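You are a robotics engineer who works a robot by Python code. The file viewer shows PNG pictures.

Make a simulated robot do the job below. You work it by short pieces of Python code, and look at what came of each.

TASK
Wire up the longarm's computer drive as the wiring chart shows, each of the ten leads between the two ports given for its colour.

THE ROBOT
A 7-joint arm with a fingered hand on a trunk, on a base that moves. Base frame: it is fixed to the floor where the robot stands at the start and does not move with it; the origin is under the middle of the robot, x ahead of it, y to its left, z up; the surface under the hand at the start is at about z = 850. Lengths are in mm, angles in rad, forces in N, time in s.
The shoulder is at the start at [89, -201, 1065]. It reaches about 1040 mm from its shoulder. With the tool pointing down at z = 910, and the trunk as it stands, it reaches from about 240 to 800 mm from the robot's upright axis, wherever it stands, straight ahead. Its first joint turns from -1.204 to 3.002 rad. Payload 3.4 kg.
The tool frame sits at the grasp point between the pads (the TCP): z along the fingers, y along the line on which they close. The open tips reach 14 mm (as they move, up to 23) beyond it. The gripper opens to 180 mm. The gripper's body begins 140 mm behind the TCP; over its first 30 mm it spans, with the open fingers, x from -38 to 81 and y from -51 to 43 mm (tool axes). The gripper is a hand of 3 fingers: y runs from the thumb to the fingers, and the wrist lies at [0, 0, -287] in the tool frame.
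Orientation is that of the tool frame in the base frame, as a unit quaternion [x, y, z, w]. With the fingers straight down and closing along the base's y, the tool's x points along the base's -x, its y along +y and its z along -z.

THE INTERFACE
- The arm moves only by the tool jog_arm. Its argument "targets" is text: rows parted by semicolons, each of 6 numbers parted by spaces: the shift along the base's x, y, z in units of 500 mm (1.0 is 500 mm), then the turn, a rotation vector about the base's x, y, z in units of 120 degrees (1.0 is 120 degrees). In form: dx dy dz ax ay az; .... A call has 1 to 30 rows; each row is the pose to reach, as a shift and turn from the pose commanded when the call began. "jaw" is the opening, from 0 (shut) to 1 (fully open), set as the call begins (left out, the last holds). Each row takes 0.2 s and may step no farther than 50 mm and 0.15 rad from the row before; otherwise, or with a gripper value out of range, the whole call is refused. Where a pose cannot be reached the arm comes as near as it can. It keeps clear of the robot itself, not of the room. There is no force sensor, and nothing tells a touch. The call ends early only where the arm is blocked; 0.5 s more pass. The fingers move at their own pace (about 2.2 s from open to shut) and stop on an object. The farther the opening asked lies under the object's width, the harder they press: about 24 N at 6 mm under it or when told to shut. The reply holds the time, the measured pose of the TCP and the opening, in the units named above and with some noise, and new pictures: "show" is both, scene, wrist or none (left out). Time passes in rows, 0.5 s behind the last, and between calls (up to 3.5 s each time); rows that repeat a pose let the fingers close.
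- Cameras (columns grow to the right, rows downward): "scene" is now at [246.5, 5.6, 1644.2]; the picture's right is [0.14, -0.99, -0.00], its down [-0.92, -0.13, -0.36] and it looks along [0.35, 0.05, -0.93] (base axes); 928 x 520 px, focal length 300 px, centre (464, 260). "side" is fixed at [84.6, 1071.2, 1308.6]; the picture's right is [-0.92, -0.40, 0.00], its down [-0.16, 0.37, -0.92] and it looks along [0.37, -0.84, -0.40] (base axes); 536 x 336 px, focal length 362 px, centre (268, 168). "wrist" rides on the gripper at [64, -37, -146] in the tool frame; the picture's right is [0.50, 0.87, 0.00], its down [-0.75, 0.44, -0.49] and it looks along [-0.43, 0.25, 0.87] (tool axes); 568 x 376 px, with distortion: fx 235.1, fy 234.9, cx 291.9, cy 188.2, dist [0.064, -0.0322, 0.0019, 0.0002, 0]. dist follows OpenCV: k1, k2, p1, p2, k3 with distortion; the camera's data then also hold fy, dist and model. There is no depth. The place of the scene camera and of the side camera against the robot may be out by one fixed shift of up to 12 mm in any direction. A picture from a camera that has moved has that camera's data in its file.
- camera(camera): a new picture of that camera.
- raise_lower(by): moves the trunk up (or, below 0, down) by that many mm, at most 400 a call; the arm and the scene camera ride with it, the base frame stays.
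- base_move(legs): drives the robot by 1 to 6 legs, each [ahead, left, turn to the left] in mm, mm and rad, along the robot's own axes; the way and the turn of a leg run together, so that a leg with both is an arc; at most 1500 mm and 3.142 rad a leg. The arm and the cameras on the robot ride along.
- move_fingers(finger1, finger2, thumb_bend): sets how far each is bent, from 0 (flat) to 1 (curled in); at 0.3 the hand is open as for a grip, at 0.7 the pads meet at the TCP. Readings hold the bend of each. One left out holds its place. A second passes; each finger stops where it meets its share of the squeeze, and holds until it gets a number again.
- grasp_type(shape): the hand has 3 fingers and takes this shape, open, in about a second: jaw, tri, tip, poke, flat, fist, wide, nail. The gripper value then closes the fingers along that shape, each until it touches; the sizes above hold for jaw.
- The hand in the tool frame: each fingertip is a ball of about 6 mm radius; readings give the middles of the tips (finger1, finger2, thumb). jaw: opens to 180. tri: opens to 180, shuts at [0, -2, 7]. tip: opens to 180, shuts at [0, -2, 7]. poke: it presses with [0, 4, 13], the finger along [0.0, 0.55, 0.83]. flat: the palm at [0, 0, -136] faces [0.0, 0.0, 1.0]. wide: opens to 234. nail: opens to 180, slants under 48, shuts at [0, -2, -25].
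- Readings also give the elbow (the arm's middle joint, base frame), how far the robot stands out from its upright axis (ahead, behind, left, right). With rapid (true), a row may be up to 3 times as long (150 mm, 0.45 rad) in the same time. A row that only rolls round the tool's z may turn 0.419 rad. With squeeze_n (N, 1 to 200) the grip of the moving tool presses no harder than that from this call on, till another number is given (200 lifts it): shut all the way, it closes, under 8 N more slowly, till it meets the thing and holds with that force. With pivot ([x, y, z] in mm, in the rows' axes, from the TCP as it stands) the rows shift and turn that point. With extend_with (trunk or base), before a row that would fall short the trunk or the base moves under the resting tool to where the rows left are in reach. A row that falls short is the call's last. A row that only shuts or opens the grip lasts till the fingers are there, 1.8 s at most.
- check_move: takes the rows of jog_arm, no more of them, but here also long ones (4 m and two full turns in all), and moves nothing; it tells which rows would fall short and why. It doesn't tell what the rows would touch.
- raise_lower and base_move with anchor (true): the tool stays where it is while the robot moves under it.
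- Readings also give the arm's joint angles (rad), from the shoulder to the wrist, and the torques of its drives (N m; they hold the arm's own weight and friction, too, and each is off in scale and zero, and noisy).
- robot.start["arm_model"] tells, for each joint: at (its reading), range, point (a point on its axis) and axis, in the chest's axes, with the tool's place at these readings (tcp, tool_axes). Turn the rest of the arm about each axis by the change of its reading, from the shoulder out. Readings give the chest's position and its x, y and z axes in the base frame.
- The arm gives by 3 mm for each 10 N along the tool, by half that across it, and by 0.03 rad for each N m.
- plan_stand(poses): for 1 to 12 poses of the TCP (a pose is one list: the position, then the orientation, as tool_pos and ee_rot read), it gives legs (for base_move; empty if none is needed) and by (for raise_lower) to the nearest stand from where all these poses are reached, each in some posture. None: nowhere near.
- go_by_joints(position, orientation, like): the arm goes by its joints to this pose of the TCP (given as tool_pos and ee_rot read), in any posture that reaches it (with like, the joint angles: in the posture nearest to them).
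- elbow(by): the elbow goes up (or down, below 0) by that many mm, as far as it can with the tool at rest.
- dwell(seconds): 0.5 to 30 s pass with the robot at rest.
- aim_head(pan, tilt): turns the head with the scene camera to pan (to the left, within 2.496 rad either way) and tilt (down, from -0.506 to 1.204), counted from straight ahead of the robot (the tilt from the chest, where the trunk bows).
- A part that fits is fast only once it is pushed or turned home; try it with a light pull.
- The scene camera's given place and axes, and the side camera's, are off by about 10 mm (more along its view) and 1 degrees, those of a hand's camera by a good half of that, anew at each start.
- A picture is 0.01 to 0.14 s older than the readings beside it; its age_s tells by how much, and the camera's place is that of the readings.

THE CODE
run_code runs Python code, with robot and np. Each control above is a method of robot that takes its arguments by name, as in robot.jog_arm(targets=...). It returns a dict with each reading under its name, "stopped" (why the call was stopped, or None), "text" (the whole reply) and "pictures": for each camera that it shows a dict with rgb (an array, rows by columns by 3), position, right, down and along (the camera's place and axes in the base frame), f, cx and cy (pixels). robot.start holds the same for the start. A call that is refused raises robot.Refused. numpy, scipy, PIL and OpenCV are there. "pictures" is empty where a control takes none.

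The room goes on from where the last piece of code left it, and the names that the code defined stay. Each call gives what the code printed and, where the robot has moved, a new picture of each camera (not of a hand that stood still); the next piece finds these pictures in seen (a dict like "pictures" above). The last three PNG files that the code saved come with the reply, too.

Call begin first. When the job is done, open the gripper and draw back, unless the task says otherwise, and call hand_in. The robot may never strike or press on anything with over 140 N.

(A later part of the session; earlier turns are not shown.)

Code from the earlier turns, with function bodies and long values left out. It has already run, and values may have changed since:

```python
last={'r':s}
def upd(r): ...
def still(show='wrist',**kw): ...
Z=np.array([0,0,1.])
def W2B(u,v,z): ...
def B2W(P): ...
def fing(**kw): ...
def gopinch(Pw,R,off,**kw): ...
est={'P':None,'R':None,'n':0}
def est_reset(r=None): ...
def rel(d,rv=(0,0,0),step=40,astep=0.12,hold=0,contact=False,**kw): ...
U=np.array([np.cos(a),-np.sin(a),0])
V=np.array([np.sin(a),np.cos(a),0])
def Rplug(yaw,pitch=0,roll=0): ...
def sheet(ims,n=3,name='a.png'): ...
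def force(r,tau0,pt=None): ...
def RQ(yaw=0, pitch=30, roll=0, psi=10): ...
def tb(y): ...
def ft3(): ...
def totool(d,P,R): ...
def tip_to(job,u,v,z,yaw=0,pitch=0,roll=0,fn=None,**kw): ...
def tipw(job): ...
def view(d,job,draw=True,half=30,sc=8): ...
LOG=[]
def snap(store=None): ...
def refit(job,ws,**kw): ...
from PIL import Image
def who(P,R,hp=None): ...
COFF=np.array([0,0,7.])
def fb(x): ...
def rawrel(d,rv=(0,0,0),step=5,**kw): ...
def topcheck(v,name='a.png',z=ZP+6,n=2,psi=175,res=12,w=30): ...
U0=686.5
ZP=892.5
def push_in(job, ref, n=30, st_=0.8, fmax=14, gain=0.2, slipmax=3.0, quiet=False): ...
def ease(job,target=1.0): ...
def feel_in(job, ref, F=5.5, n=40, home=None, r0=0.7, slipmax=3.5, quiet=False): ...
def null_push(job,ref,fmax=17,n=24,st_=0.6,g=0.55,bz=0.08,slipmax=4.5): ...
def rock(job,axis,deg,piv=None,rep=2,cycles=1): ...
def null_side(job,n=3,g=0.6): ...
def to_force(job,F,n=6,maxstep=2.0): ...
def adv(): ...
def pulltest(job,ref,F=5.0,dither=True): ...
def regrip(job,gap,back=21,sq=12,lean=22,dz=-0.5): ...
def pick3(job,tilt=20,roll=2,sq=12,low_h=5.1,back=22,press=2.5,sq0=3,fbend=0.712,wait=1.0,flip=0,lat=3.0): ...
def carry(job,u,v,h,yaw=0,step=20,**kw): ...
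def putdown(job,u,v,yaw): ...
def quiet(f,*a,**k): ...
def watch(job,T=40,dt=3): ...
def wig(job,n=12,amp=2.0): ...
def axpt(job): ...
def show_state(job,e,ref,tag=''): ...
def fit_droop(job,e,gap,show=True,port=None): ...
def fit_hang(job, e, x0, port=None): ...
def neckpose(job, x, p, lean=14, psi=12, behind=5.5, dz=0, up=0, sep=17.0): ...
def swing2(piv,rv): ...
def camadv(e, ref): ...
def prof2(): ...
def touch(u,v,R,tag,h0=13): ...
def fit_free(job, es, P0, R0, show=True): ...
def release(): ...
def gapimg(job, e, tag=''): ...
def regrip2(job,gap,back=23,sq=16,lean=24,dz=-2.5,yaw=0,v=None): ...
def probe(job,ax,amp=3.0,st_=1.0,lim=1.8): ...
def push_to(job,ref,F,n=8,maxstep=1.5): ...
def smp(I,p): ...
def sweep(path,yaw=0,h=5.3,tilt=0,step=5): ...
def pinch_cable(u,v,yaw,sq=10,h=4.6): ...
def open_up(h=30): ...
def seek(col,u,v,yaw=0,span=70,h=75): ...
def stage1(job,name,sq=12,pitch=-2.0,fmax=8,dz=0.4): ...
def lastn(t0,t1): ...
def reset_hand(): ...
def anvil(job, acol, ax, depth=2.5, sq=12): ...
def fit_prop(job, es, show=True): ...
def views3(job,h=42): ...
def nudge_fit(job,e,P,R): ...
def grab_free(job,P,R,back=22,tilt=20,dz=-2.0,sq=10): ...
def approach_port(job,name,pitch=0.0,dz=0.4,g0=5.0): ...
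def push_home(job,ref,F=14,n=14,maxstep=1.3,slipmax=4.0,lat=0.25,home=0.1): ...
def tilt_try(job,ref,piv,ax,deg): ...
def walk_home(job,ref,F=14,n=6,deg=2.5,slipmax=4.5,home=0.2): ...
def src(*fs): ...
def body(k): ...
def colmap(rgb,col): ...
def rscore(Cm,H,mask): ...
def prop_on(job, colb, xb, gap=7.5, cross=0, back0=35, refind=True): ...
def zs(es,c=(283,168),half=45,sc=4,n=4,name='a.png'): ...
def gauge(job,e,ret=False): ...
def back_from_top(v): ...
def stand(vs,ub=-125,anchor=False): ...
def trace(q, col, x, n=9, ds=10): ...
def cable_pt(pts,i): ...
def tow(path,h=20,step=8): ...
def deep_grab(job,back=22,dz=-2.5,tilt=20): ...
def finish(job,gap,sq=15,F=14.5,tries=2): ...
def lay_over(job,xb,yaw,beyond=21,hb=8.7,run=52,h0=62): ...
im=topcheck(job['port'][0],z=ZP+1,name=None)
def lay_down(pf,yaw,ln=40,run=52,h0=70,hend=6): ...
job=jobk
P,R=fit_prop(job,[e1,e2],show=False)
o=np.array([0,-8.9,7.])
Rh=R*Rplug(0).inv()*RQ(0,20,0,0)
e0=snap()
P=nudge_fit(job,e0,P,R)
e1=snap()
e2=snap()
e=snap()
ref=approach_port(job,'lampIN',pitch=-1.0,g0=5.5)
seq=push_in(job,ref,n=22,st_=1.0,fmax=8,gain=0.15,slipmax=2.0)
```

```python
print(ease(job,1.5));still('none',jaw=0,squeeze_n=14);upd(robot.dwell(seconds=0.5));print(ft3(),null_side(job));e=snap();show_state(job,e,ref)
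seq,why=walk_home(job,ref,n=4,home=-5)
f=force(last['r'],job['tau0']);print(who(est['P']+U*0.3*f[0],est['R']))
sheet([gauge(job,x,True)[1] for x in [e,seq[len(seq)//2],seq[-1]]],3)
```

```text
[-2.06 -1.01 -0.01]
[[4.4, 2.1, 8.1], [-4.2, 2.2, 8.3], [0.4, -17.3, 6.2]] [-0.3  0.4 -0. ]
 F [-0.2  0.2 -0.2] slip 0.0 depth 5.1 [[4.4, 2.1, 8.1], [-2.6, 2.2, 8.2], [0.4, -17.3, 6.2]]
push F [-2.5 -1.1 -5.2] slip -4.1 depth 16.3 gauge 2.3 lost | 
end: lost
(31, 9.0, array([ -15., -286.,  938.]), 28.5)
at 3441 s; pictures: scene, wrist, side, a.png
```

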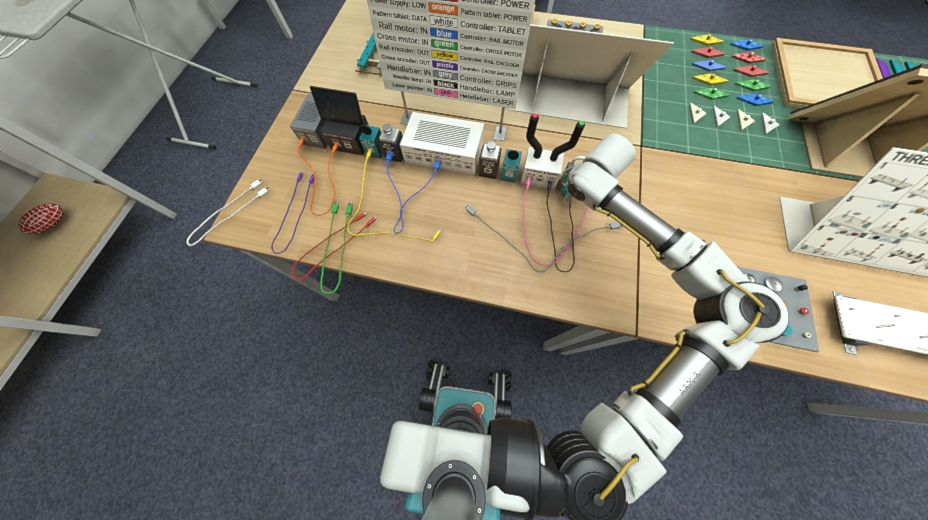

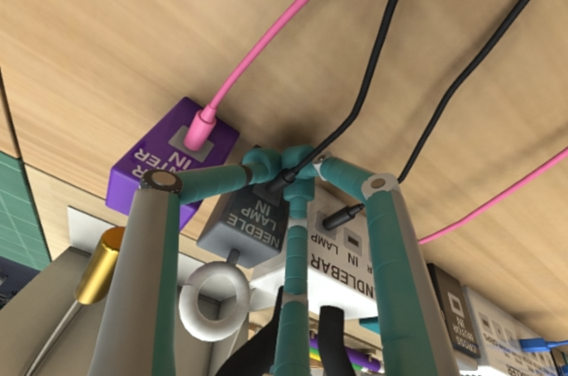

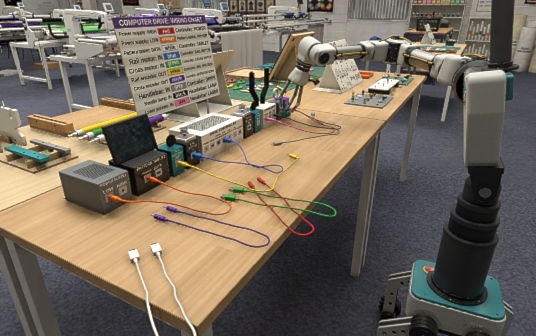

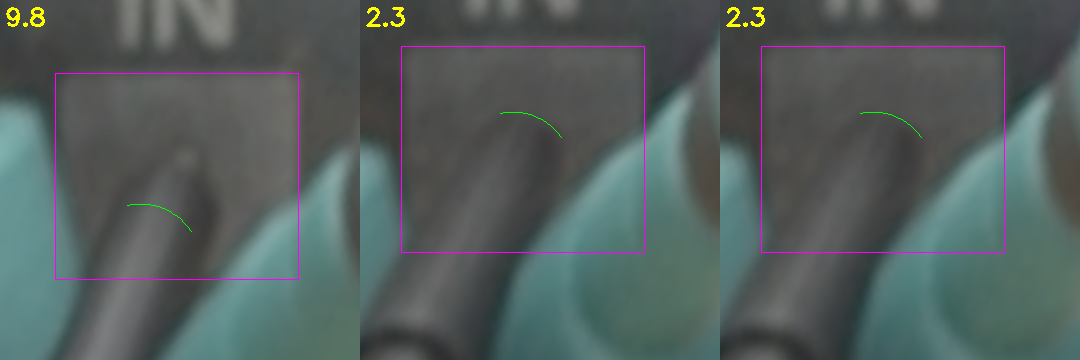

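```python
still('none',squeeze_n=200);fing(finger1=0.68,finger2=0.68,thumb_bend=0.605);print(ft3(),force(last['r'],job['tau0']));e0=snap()
rel(-U*6+Z*24,step=6,contact=True);fing(finger1=0.665,finger2=0.665,thumb_bend=0.6);rel(-U*15+Z*8,contact=True);est_reset(still('none'))
im=topcheck(job['port'][0],z=ZP+1,name=None)
Image.fromarray((255*(im/255.)**0.7).astype(np.uint8)).save('a.png')
```

```text
[[9.3, 6.5, 8.1], [-13.6, 6.8, 7.5], [-0.8, -29.2, 6.7]] [-2.01  3.41 -1.25]
Traceback (most recent call last):
  File "code305", line 3, in <module>
    im=topcheck(job['port'][0],z=ZP+1,name=None)
  File "code119", line 5, in topcheck
    gopinch(W2B(U0-82,v-20,925),RQ(0,3,0,psi),COFF)
    ~~~~~~~^^^^^^^^^^^^^^^^^^^^^^^^^^^^^^^^^^^^^^^^
  File "code20", line 6, in gopinch
    return safe(np.array(Pw)-R.apply(off),R,**kw)
  File "code53", line 48, in safe
    if 'every row is in reach' not in t: raise RuntimeError('unreachable: '+t)
                                         ^^^^^^^^^^^^^^^^^^^^^^^^^^^^^^^^^^^^^
RuntimeError: unreachable: would fall short: row 1 (row 1: joint 7 at its end (1 is at the shoulder); short by 14.0 mm and 0.942 rad; another posture of the arm reaches the last pose; with extend_with the robot looks for a place from which the rows are in reach)
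fingertips at the last pose, as now bent (base frame): [[583.0, -395.0, 924.0], [557.0, -394.0, 923.0], [570.0, -357.0, 925.0]]
at 3448 s; pictures: scene, wrist, side
```

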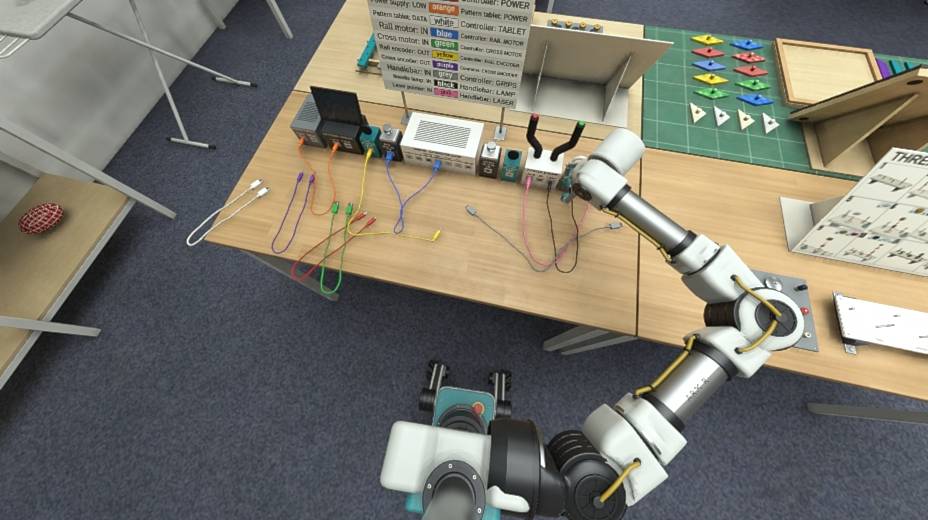

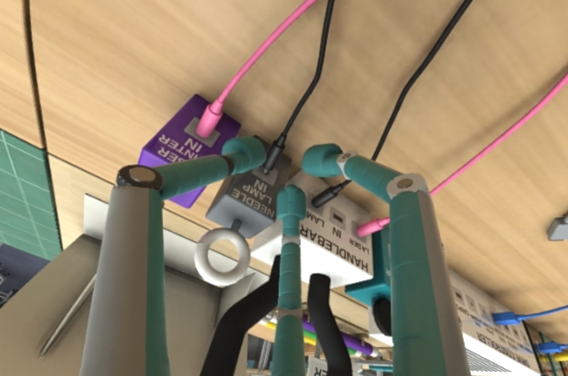

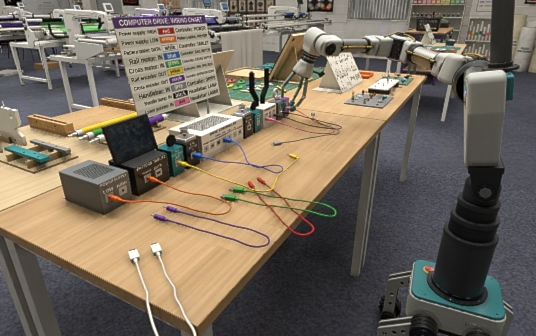

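```python
_topcheck=topcheck
def topcheck(v,name='a.png',z=ZP+6,gam=0.75,**kw):
    if (RQ(0,3,0,175)*est['R'].inv()).magnitude()>1.9: gopinch(W2B(U0-82,v-10,930),RQ(0,5,0,90),COFF)
    im=_topcheck(v,name=None,z=z,**kw);im=(255*(im/255.)**gam).astype(np.uint8)
    if name: Image.fromarray(im).save(name)
    return im
e=LOG[-1];e=snap();Image.fromarray(gauge(job,e,True)[1]).save('b.png')
im=topcheck(job['port'][0],z=ZP+1)
```

```text
at 3457 s; pictures: scene, wrist, side, b.png, a.png
```

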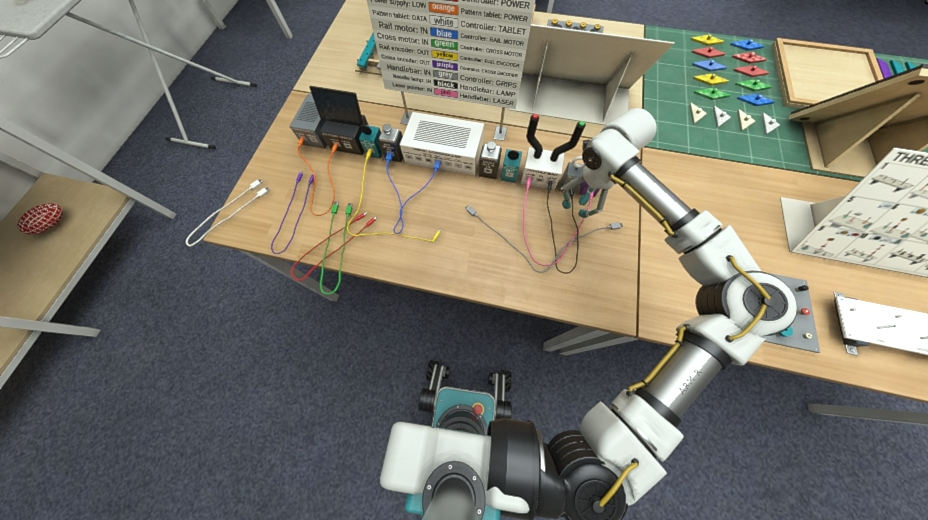

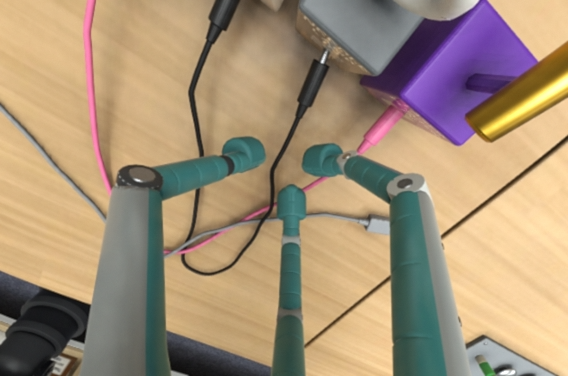

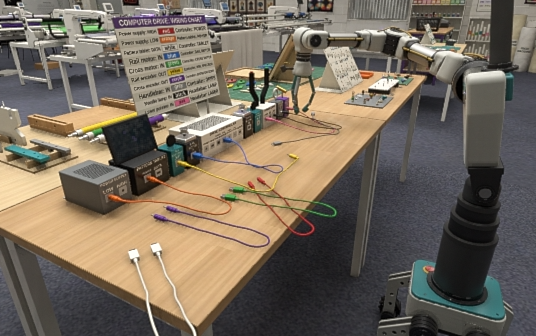

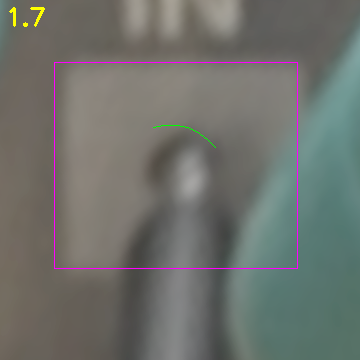

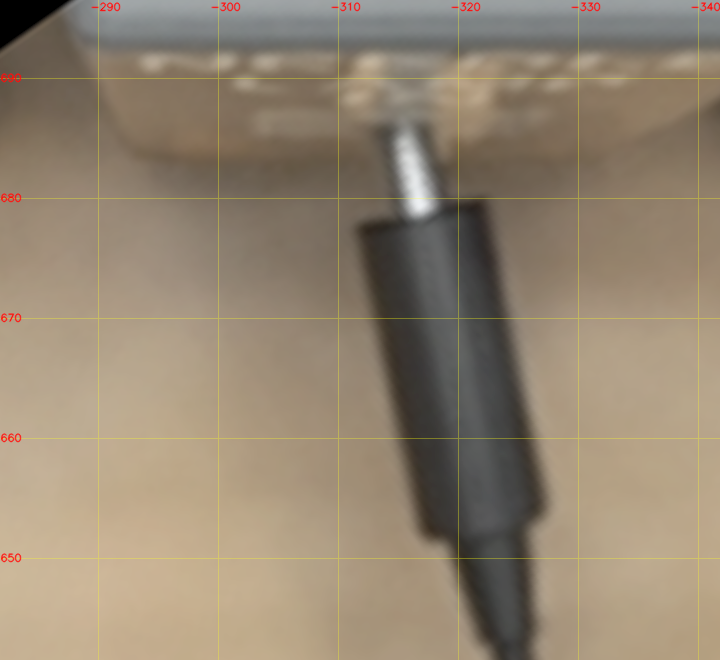

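```python
et=LOG[-1];pv=job['port'][0]
gopinch(W2B(U0-82,pv-20,930),RQ(0,3,0,175),COFF);gopinch(W2B(U0-82,pv-10,930),RQ(0,5,0,90),COFF);gopinch(W2B(U0-80,pv,930),RQ(0,15,0,0),COFF)
gopinch(W2B(U0-72,pv-8,915),RQ(0,20,25,-20),COFF);ea=snap()
gopinch(W2B(U0-72,pv+10,915),RQ(0,20,-25,-10),COFF);eb=snap()
gopinch(W2B(U0-65,pv,915),RQ(0,30,0,0),COFF);ec=snap()
R0=Rplug(11,3);P,R,pit,yw=fit_free(job,[ea,eb,ec],W2B(U0,*job['port'])+R0.apply([-7.7,0,0]),R0)
```

```text
front [-7.4 -2.2 -1.4] pitch 3.8 yaw 12.3 score 3.70 [array([-1.6,  0.4]), array([1.1, 0.1]), array([0.6, 0.9])]
at 3472 s; pictures: scene, wrist, side, a.png
```

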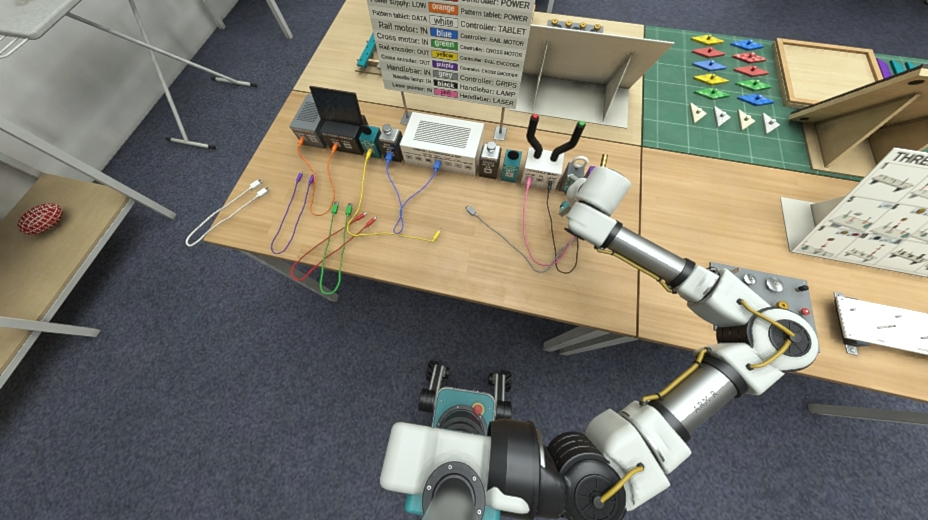

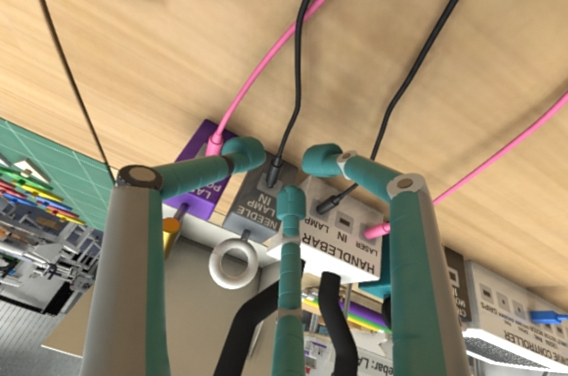

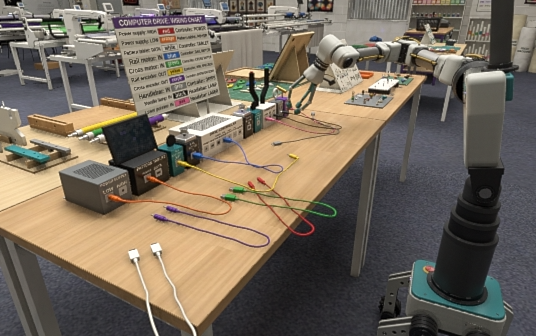

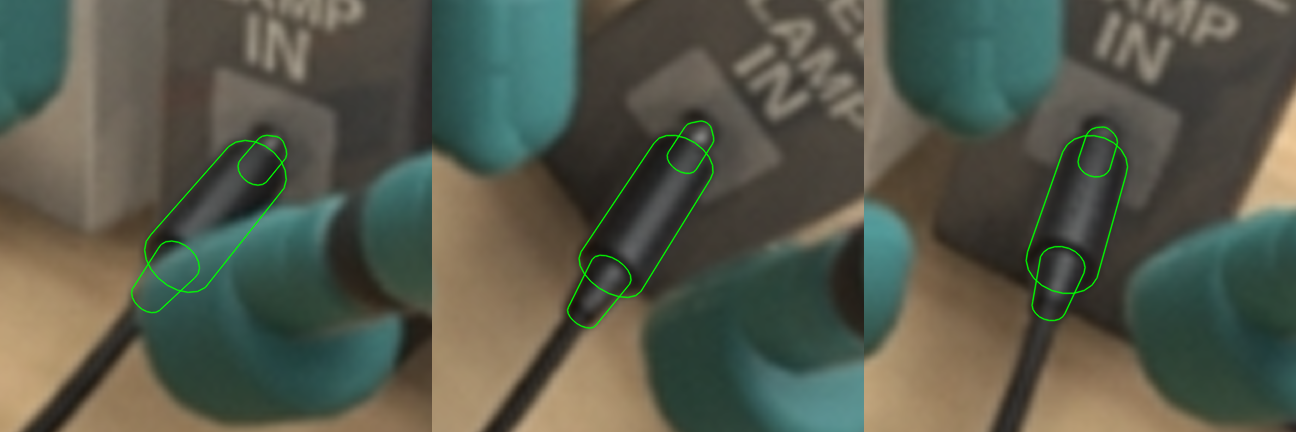

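```python
g=grab_free(job,P,R,back=21,tilt=21,dz=-1.8)
e=snap();refit(job,[e['w'],snap()['w']],spitch=1.0,sdepth=0.5);job['ref0']=e
print(tipw(job)-[U0,*job['port']],B2W((est['R']*job['Rin']).apply([1,0,0])))
sheet([view(x,job) for x in g],3)
```

```text
nudge [ 0.9 -0.2]
nudge [-1.2  0.1]
3 N [[5.2, 2.2, 8.0], [-4.9, 2.0, 7.0], [0.5, -19.5, 6.6]]
10 N [[4.0, 2.1, 7.3], [-4.0, 2.0, 6.7], [-0.2, -16.8, 6.0]] [-0.6 -0.2  0.7]
hand fit: shift [ 0.28 -0.21  0.03] yaw,pitch,roll [0.16 0.14 0.  ] score 3.61 0.20
in hand [-18.91  -7.32  12.42] [-0.93  0.    0.36] tips on plug [[-23.2, 9.5, -3.4], [-15.9, 9.4, 0.0], [-19.8, -9.4, -0.7]]
[ 0.61  0.74 -0.96] [0.97 0.21 0.07]
at 3482 s; pictures: scene, wrist, side, a.png
```

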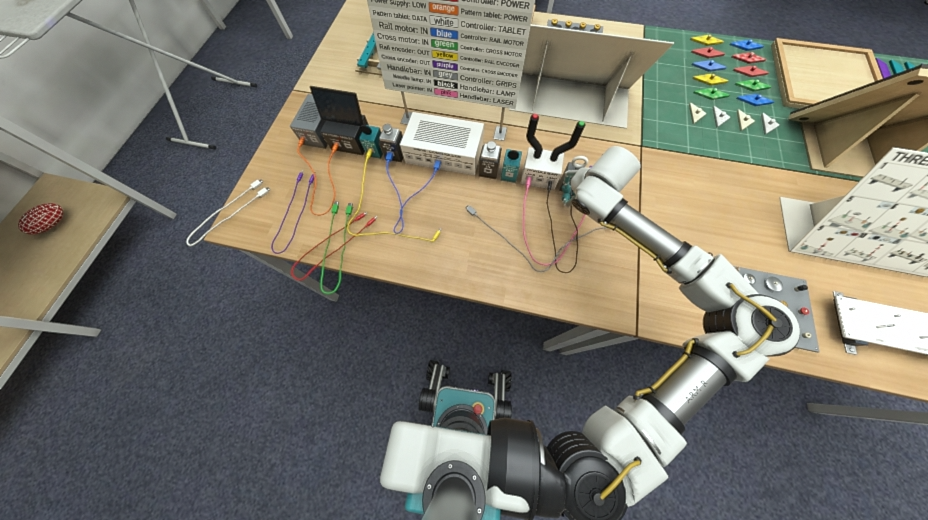

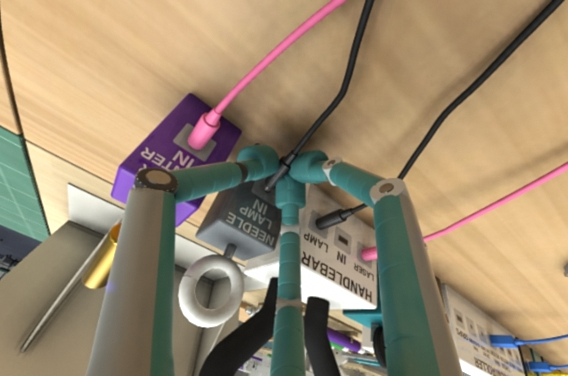

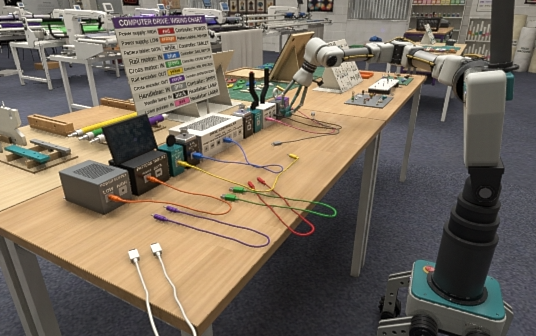

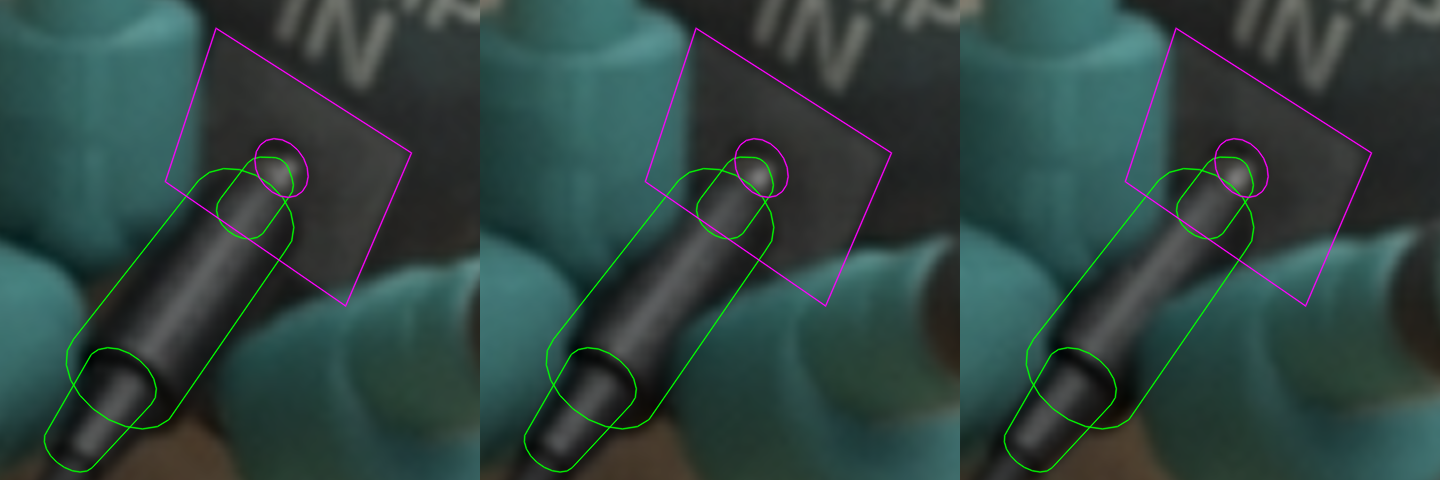

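```python
still('none',squeeze_n=200);fing(finger1=0.705,finger2=0.705,thumb_bend=tb(-22.5));e0=snap()
Pw=est['P']+est['R'].apply(job['Pin']);Rw=est['R']*job['Rin']
rawrel(Rw.apply([-0.5,0,-1.6]),step=1);e1=snap();job['tau0']=np.array(e1['r']['joint torques']);job['Pin']=est['R'].inv().apply(Pw-est['P'])
still('none',jaw=0,squeeze_n=3);upd(robot.dwell(seconds=0.5));e2=snap();print('3 N',ft3())
still('none',jaw=0,squeeze_n=10);upd(robot.dwell(seconds=0.5));e3=snap();print(ft3(),force(e3['r'],job['tau0']))
refit(job,[e3['w'],snap()['w']],spitch=1.0,sdepth=0.5);job['ref0']=e3
print(tipw(job)-[U0,*job['port']],B2W((est['R']*job['Rin']).apply([1,0,0])))
sheet([view(x,job,draw=i==3) for i,x in enumerate((e0,e1,e2,e3))],4)
```

```text
3 N [[5.1, 2.1, 7.1], [-5.8, 2.0, 9.1], [0.4, -6.0, 7.6]]
[[3.8, 2.3, 7.5], [-3.8, 2.1, 8.1], [-0.1, -4.8, 6.6]] [-0.01 -0.04 -0.24]
hand fit: shift [-0.16 -1.31  0.37] yaw,pitch,roll [0.08 0.27 0.  ] score 4.12 -0.03
in hand [-19.1   -7.83  11.92] [-0.94  0.    0.35] tips on plug [[-22.9, 10.2, -3.9], [-15.6, 10.0, -1.8], [-19.6, 3.1, -1.7]]
[ 0.3   0.16 -2.01] [0.97 0.22 0.07]
at 3489 s; pictures: scene, wrist, side, a.png
```

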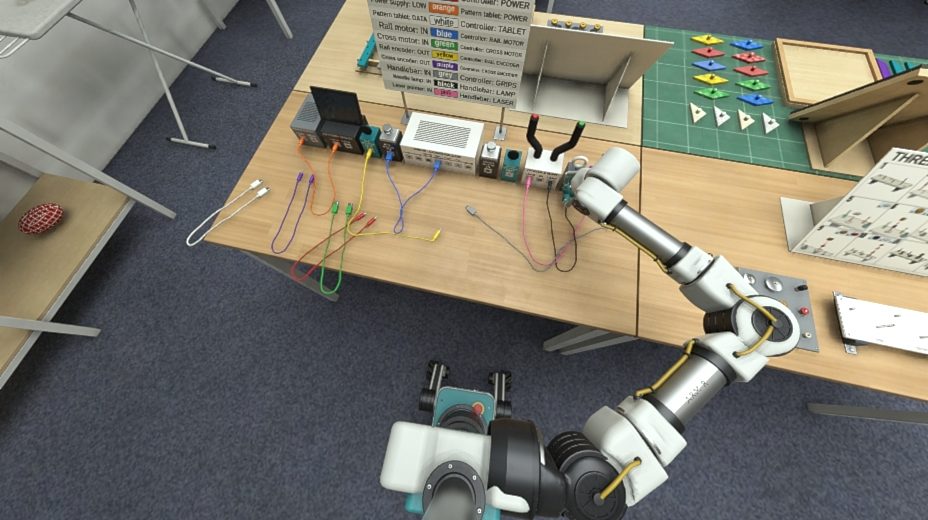

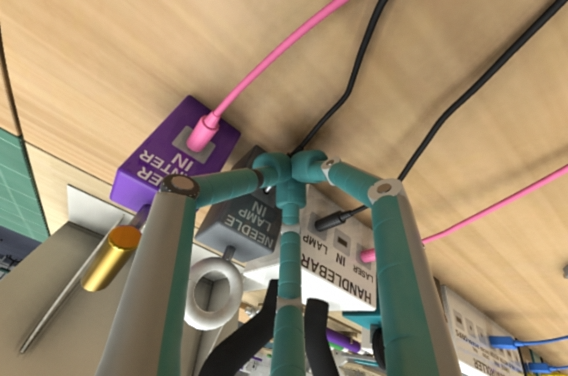

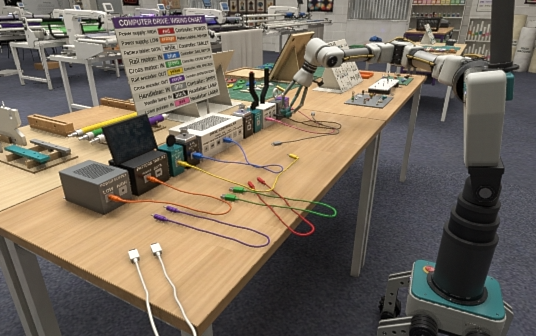

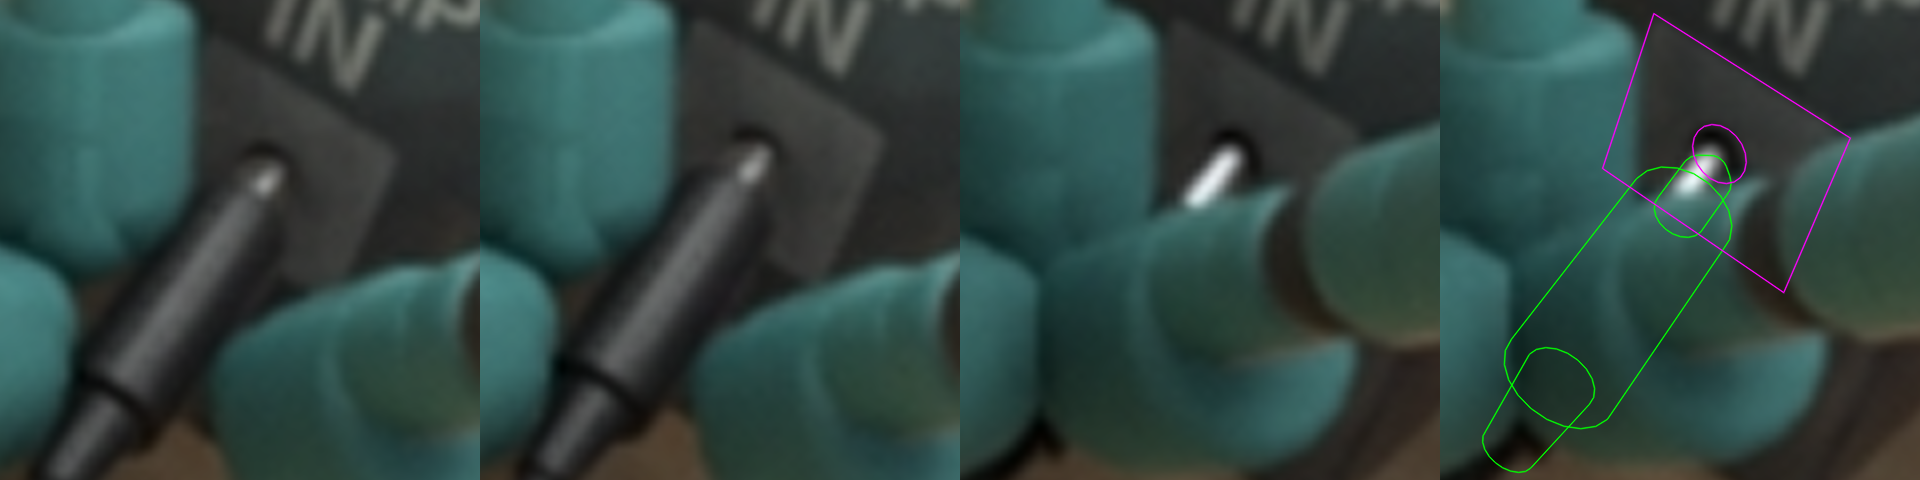

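```python
still('none',squeeze_n=200);rel(Z*10-U*3,step=4,contact=True);fing(finger1=0.665,finger2=0.665,thumb_bend=0.6);est_reset(still('none'))
gopinch(W2B(U0-72,pv-14,908),RQ(0,20,25,-20),COFF);ea=snap()
gopinch(W2B(U0-72,pv+10,908),RQ(0,20,-25,-10),COFF);eb=snap()
gopinch(W2B(U0-65,pv,908),RQ(0,35,0,0),COFF);ec=snap()
R0=Rplug(12,30);P,R,pit,yw=fit_free(job,[ea,eb,ec],W2B(U0,*job['port'])+R0.apply([-8.7,0,0]),R0)
```

```text
front [-8.1 -0.3 -5. ] pitch 28.0 yaw 2.0 score 4.22 [array([-0.3,  1.7]), array([1.1, 0.5]), array([0.3, 0.5])]
at 3499 s; pictures: scene, wrist, side, a.png
```

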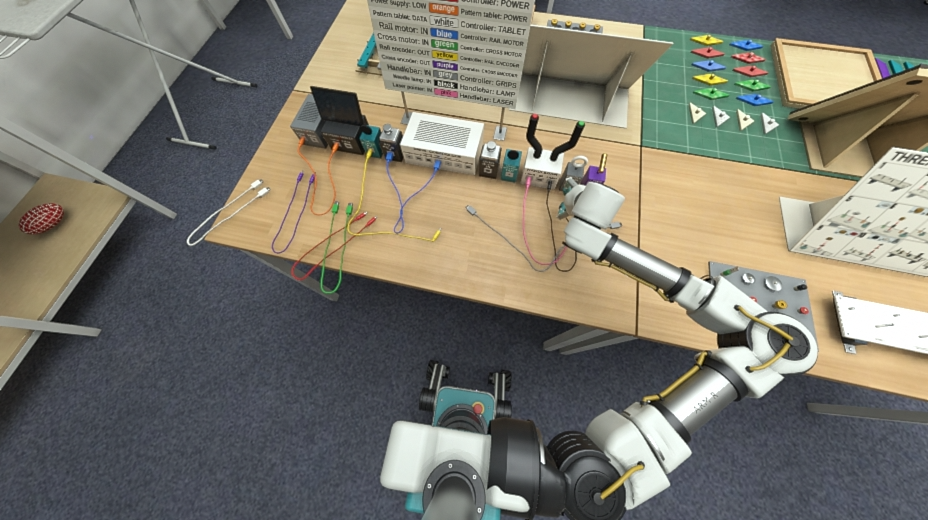

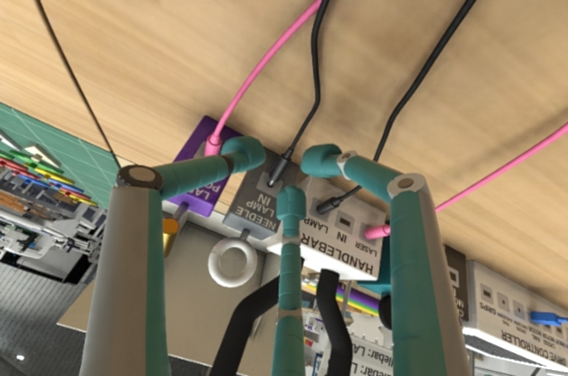

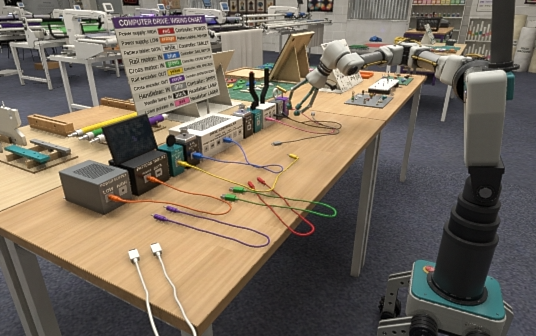

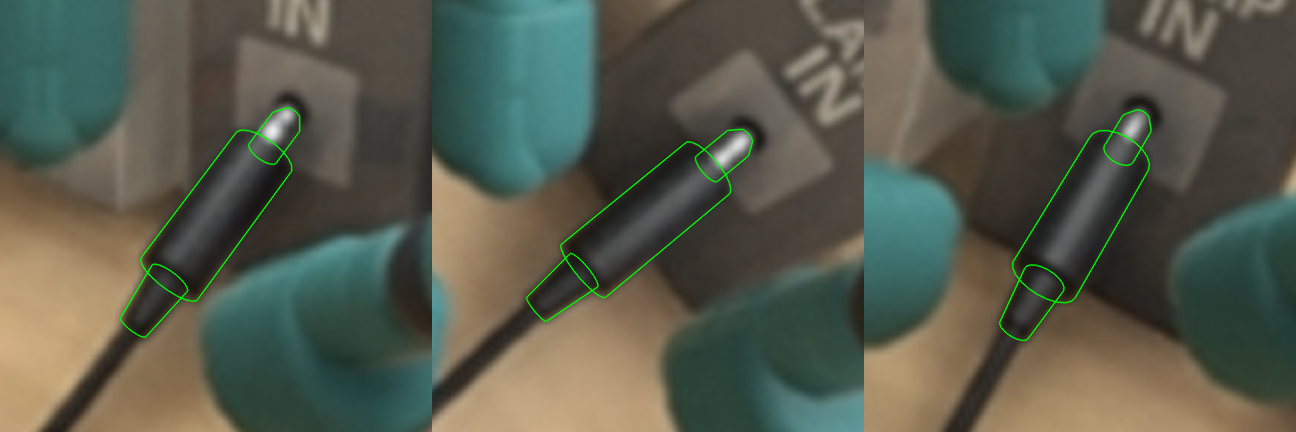

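```python
g=grab_free(job,P+Z*0.4+V*0.3,R,back=21.5,tilt=20,dz=-2.7)
e=snap();refit(job,[e['w'],snap()['w']],spitch=1.0,sdepth=0.5);job['ref0']=e
print(tipw(job)-[U0,*job['port']],B2W((est['R']*job['Rin']).apply([1,0,0])))
sheet([view(x,job) for x in g],3)
```

```text
nudge [-1.1 -0.6]
nudge [-0.7  0.6]
3 N [[5.2, 2.6, 7.7], [-5.0, 1.6, 7.7], [0.5, -19.5, 6.6]]
10 N [[4.0, 2.9, 7.1], [-4.0, 1.6, 6.9], [0.0, -17.4, 5.2]] [-0.4 -0.3  0.2]
hand fit: shift [0.84 0.59 0.18] yaw,pitch,roll [-3.76 -0.11  0.  ] score 3.47 0.20
in hand [-20.83  -7.48  11.26] [-0.94 -0.07  0.34] tips on plug [[-25.4, 8.7, -4.6], [-17.9, 7.9, -1.7], [-20.9, -11.3, -1.5]]
[-1.99  0.4  -0.19] [ 0.89 -0.03  0.46]
at 3510 s; pictures: scene, wrist, side, a.png
```

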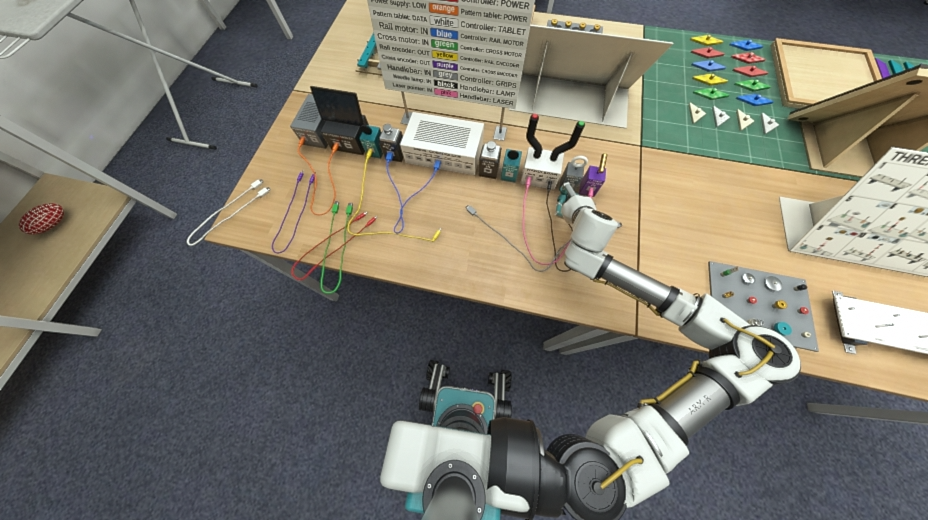

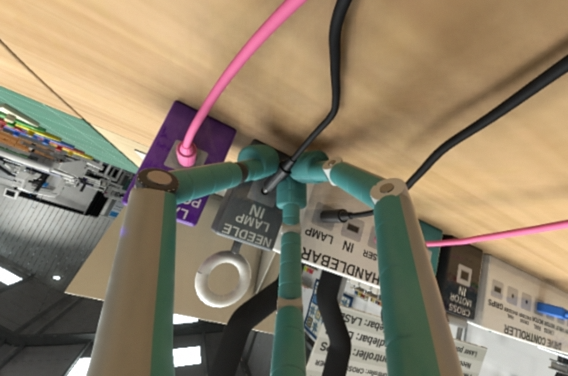

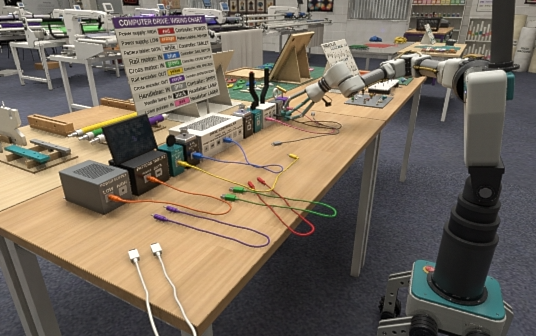

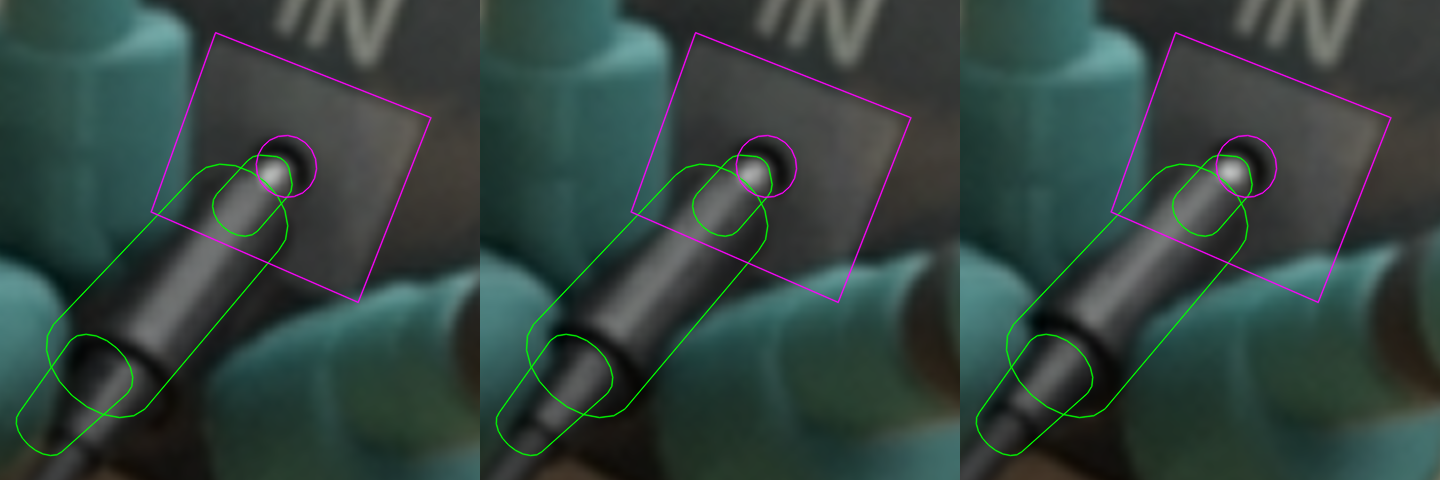

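```python
rel(-U*10-Z*2,step=3,contact=True);job['h0']=0.2
tip_to(job,U0-25,pv,ZP-3,pitch=10,step=5,astep=0.05);tip_to(job,U0-42,pv,ZP-12,pitch=-10,step=5,astep=0.05)
e=snap();refit(job,[e['w'],snap()['w']],spitch=0.8,sdepth=0.4);job['ref0']=e;im0=view(e,job)
_refit=refit
def refit(job,ws,**kw):
    if job.get('frozen'): return
    _refit(job,ws,**kw)
job['frozen']=True
ref=approach_port(job,'lampIN',pitch=-2.0,g0=5.5);job['frozen']=False
print(job['port'],tipw(job))
seq=push_in(job,ref,n=22,st_=1.0,fmax=8,gain=0.15,slipmax=2.0)
print(ft3())
sheet([im0,view(ref,job)]+[view(e,job,draw=False) for e in [seq[-4],seq[-1]]],4)
```

```text
hand fit: shift [ 0.24 -0.29  0.13] yaw,pitch,roll [ 0.27 -0.86 -0.  ] score 5.13 0.39
in hand [-20.46  -7.25  11.77] [-0.93 -0.06  0.36] tips on plug [[-25.1, 8.6, -4.4], [-17.9, 9.7, -1.3], [-20.8, -11.4, -1.2]]
at [ 646. -312.  892.] held 0.37 [-0.15  0.33  0.91]
18 hole [-311.76  891.92    0.98]
11 hole [-310.97  891.89    0.98]
(np.float64(-311.36490898758177), np.float64(891.9063357132176)) [ 681.02 -311.35  892.26]
cmd -4.5 depth -4.6 slip 0.0 (0.99) F [-0.3  0.1  0.4] v,z [0.  0.4]
cmd -3.5 depth -3.4 slip 0.0 (0.99) F [ 0.2 -0.  -0.4] v,z [0.  0.4]
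cmd -2.5 depth -2.3 slip 0.0 (1.00) F [ 0.5  0.1 -0.5] v,z [0.  0.4]
cmd -1.5 depth -1.3 slip 0.0 (0.99) F [ 0.6  0.1 -0.5] v,z [0.  0.4]
cmd -0.5 depth -1.1 slip 0.2 (0.99) F [-1.2 -0.1  0.8] v,z [0.  0.3]
cmd 0.5 depth -0.3 slip 0.4 (0.97) F [-1.4 -0.2  0.5] v,z [0.  0.3]
cmd 1.5 depth 0.3 slip 0.4 (0.98) F [-2.6 -0.4  0.7] v,z [0.  0.3]
cmd 2.5 depth 0.5 slip 0.7 (0.97) F [-3.7 -0.4  0.4] v,z [0.  0.4]
cmd 3.5 depth 0.9 slip 0.8 (0.97) F [-5.4 -0.4  0.8] v,z [0.  0.4]
cmd 4.5 depth 1.3 slip 1.1 (0.92) F [-6.1 -0.1  0.5] v,z [0.  0.4]
cmd 5.5 depth 2.6 slip 1.0 (0.93) F [-5.4 -0.2 -0.1] v,z [0.  0.4]
cmd 6.5 depth 3.0 slip 1.3 (0.91) F [-6.6 -0.3 -0.2] v,z [0.  0.4]
cmd 7.5 depth 2.7 slip 1.6 (0.89) F [-9.4 -0.5  0.8] v,z [0.  0.4]
end: force peak 9.4 depth 2.7
[[4.9, 2.2, 7.2], [-3.3, 2.4, 6.4], [0.0, -17.4, 5.2]]
at 3532 s; pictures: scene, wrist, side, a.png
```

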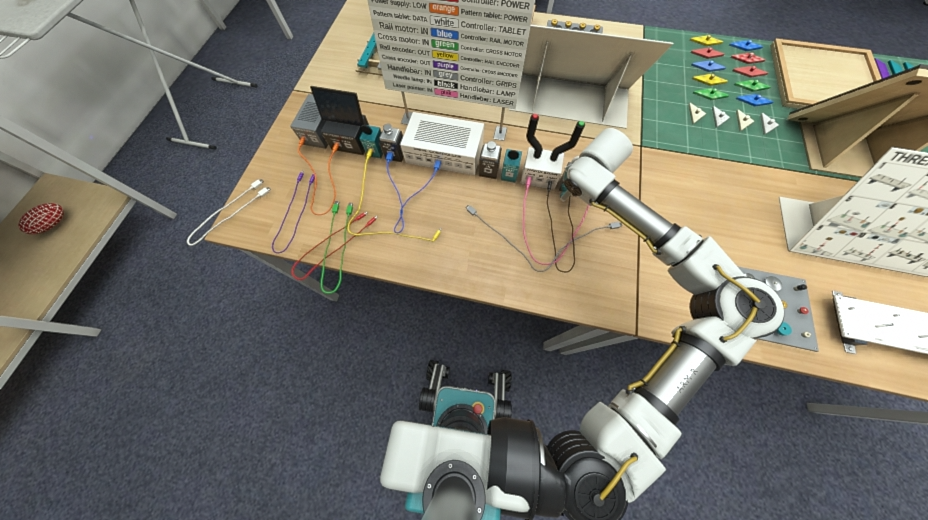

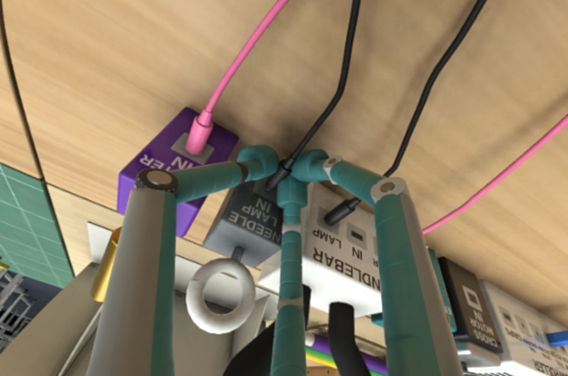

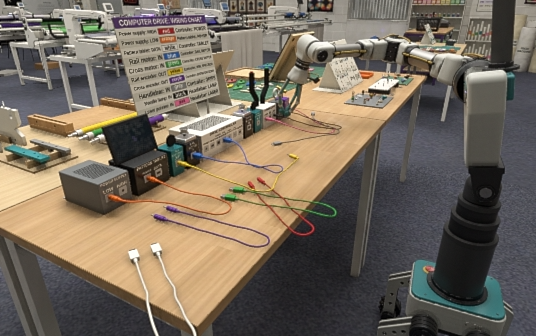

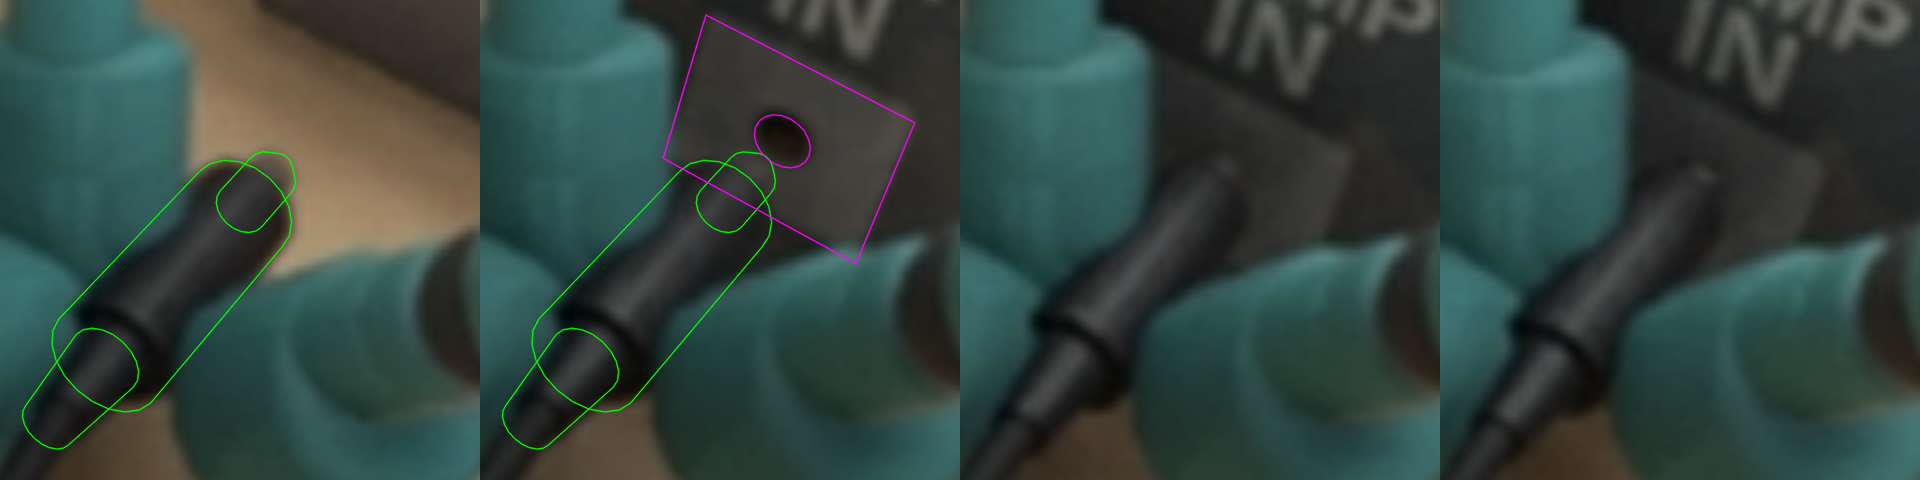

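```python
print(ease(job,1.5));still('none',jaw=0,squeeze_n=13.5);upd(robot.dwell(seconds=0.5));print(ft3(),null_side(job));e=snap();show_state(job,e,ref)
seq,why=walk_home(job,ref,F=13,n=4,home=-5)
f=force(last['r'],job['tau0']);print(who(est['P']+U*0.3*f[0],est['R']))
sheet([gauge(job,x,True)[1] for x in [e,seq[len(seq)//2],seq[-1]]],3)
```

```text
[-1.98 -0.76 -0.81]
[[3.6, 2.7, 7.6], [-3.3, 2.4, 6.4], [0.0, -17.4, 5.2]] [-0.8 -0.4  0.5]
 F [-0.6 -0.4  0.5] slip 0.5 depth 2.6 [[3.6, 2.7, 7.6], [-3.3, 2.4, 6.4], [0.0, -17.4, 5.2]]
push F [-12.1  -0.6   0. ] slip 2.5 depth 4.4 gauge 7.0 force | rock F [-8.9 -0.4  0. ] slip 2.4 depth 5.6 gauge 7.1 [0.0, -17.4, 5.2]
push F [-12.2  -0.8   1.3] slip 2.6 depth 6.4 gauge 4.8 force | rock F [-9.7 -0.6 -0.6] slip 2.6 depth 7.3 gauge 7.3 [0.0, -17.4, 5.2]
push F [-9.8 -0.6 -0.7] slip 2.6 depth 7.3 gauge 0.5 clearance | 
end: clearance
(30, 1.1, array([  -7., -288.,  935.]), 28.8)
at 3546 s; pictures: scene, wrist, side, a.png
```

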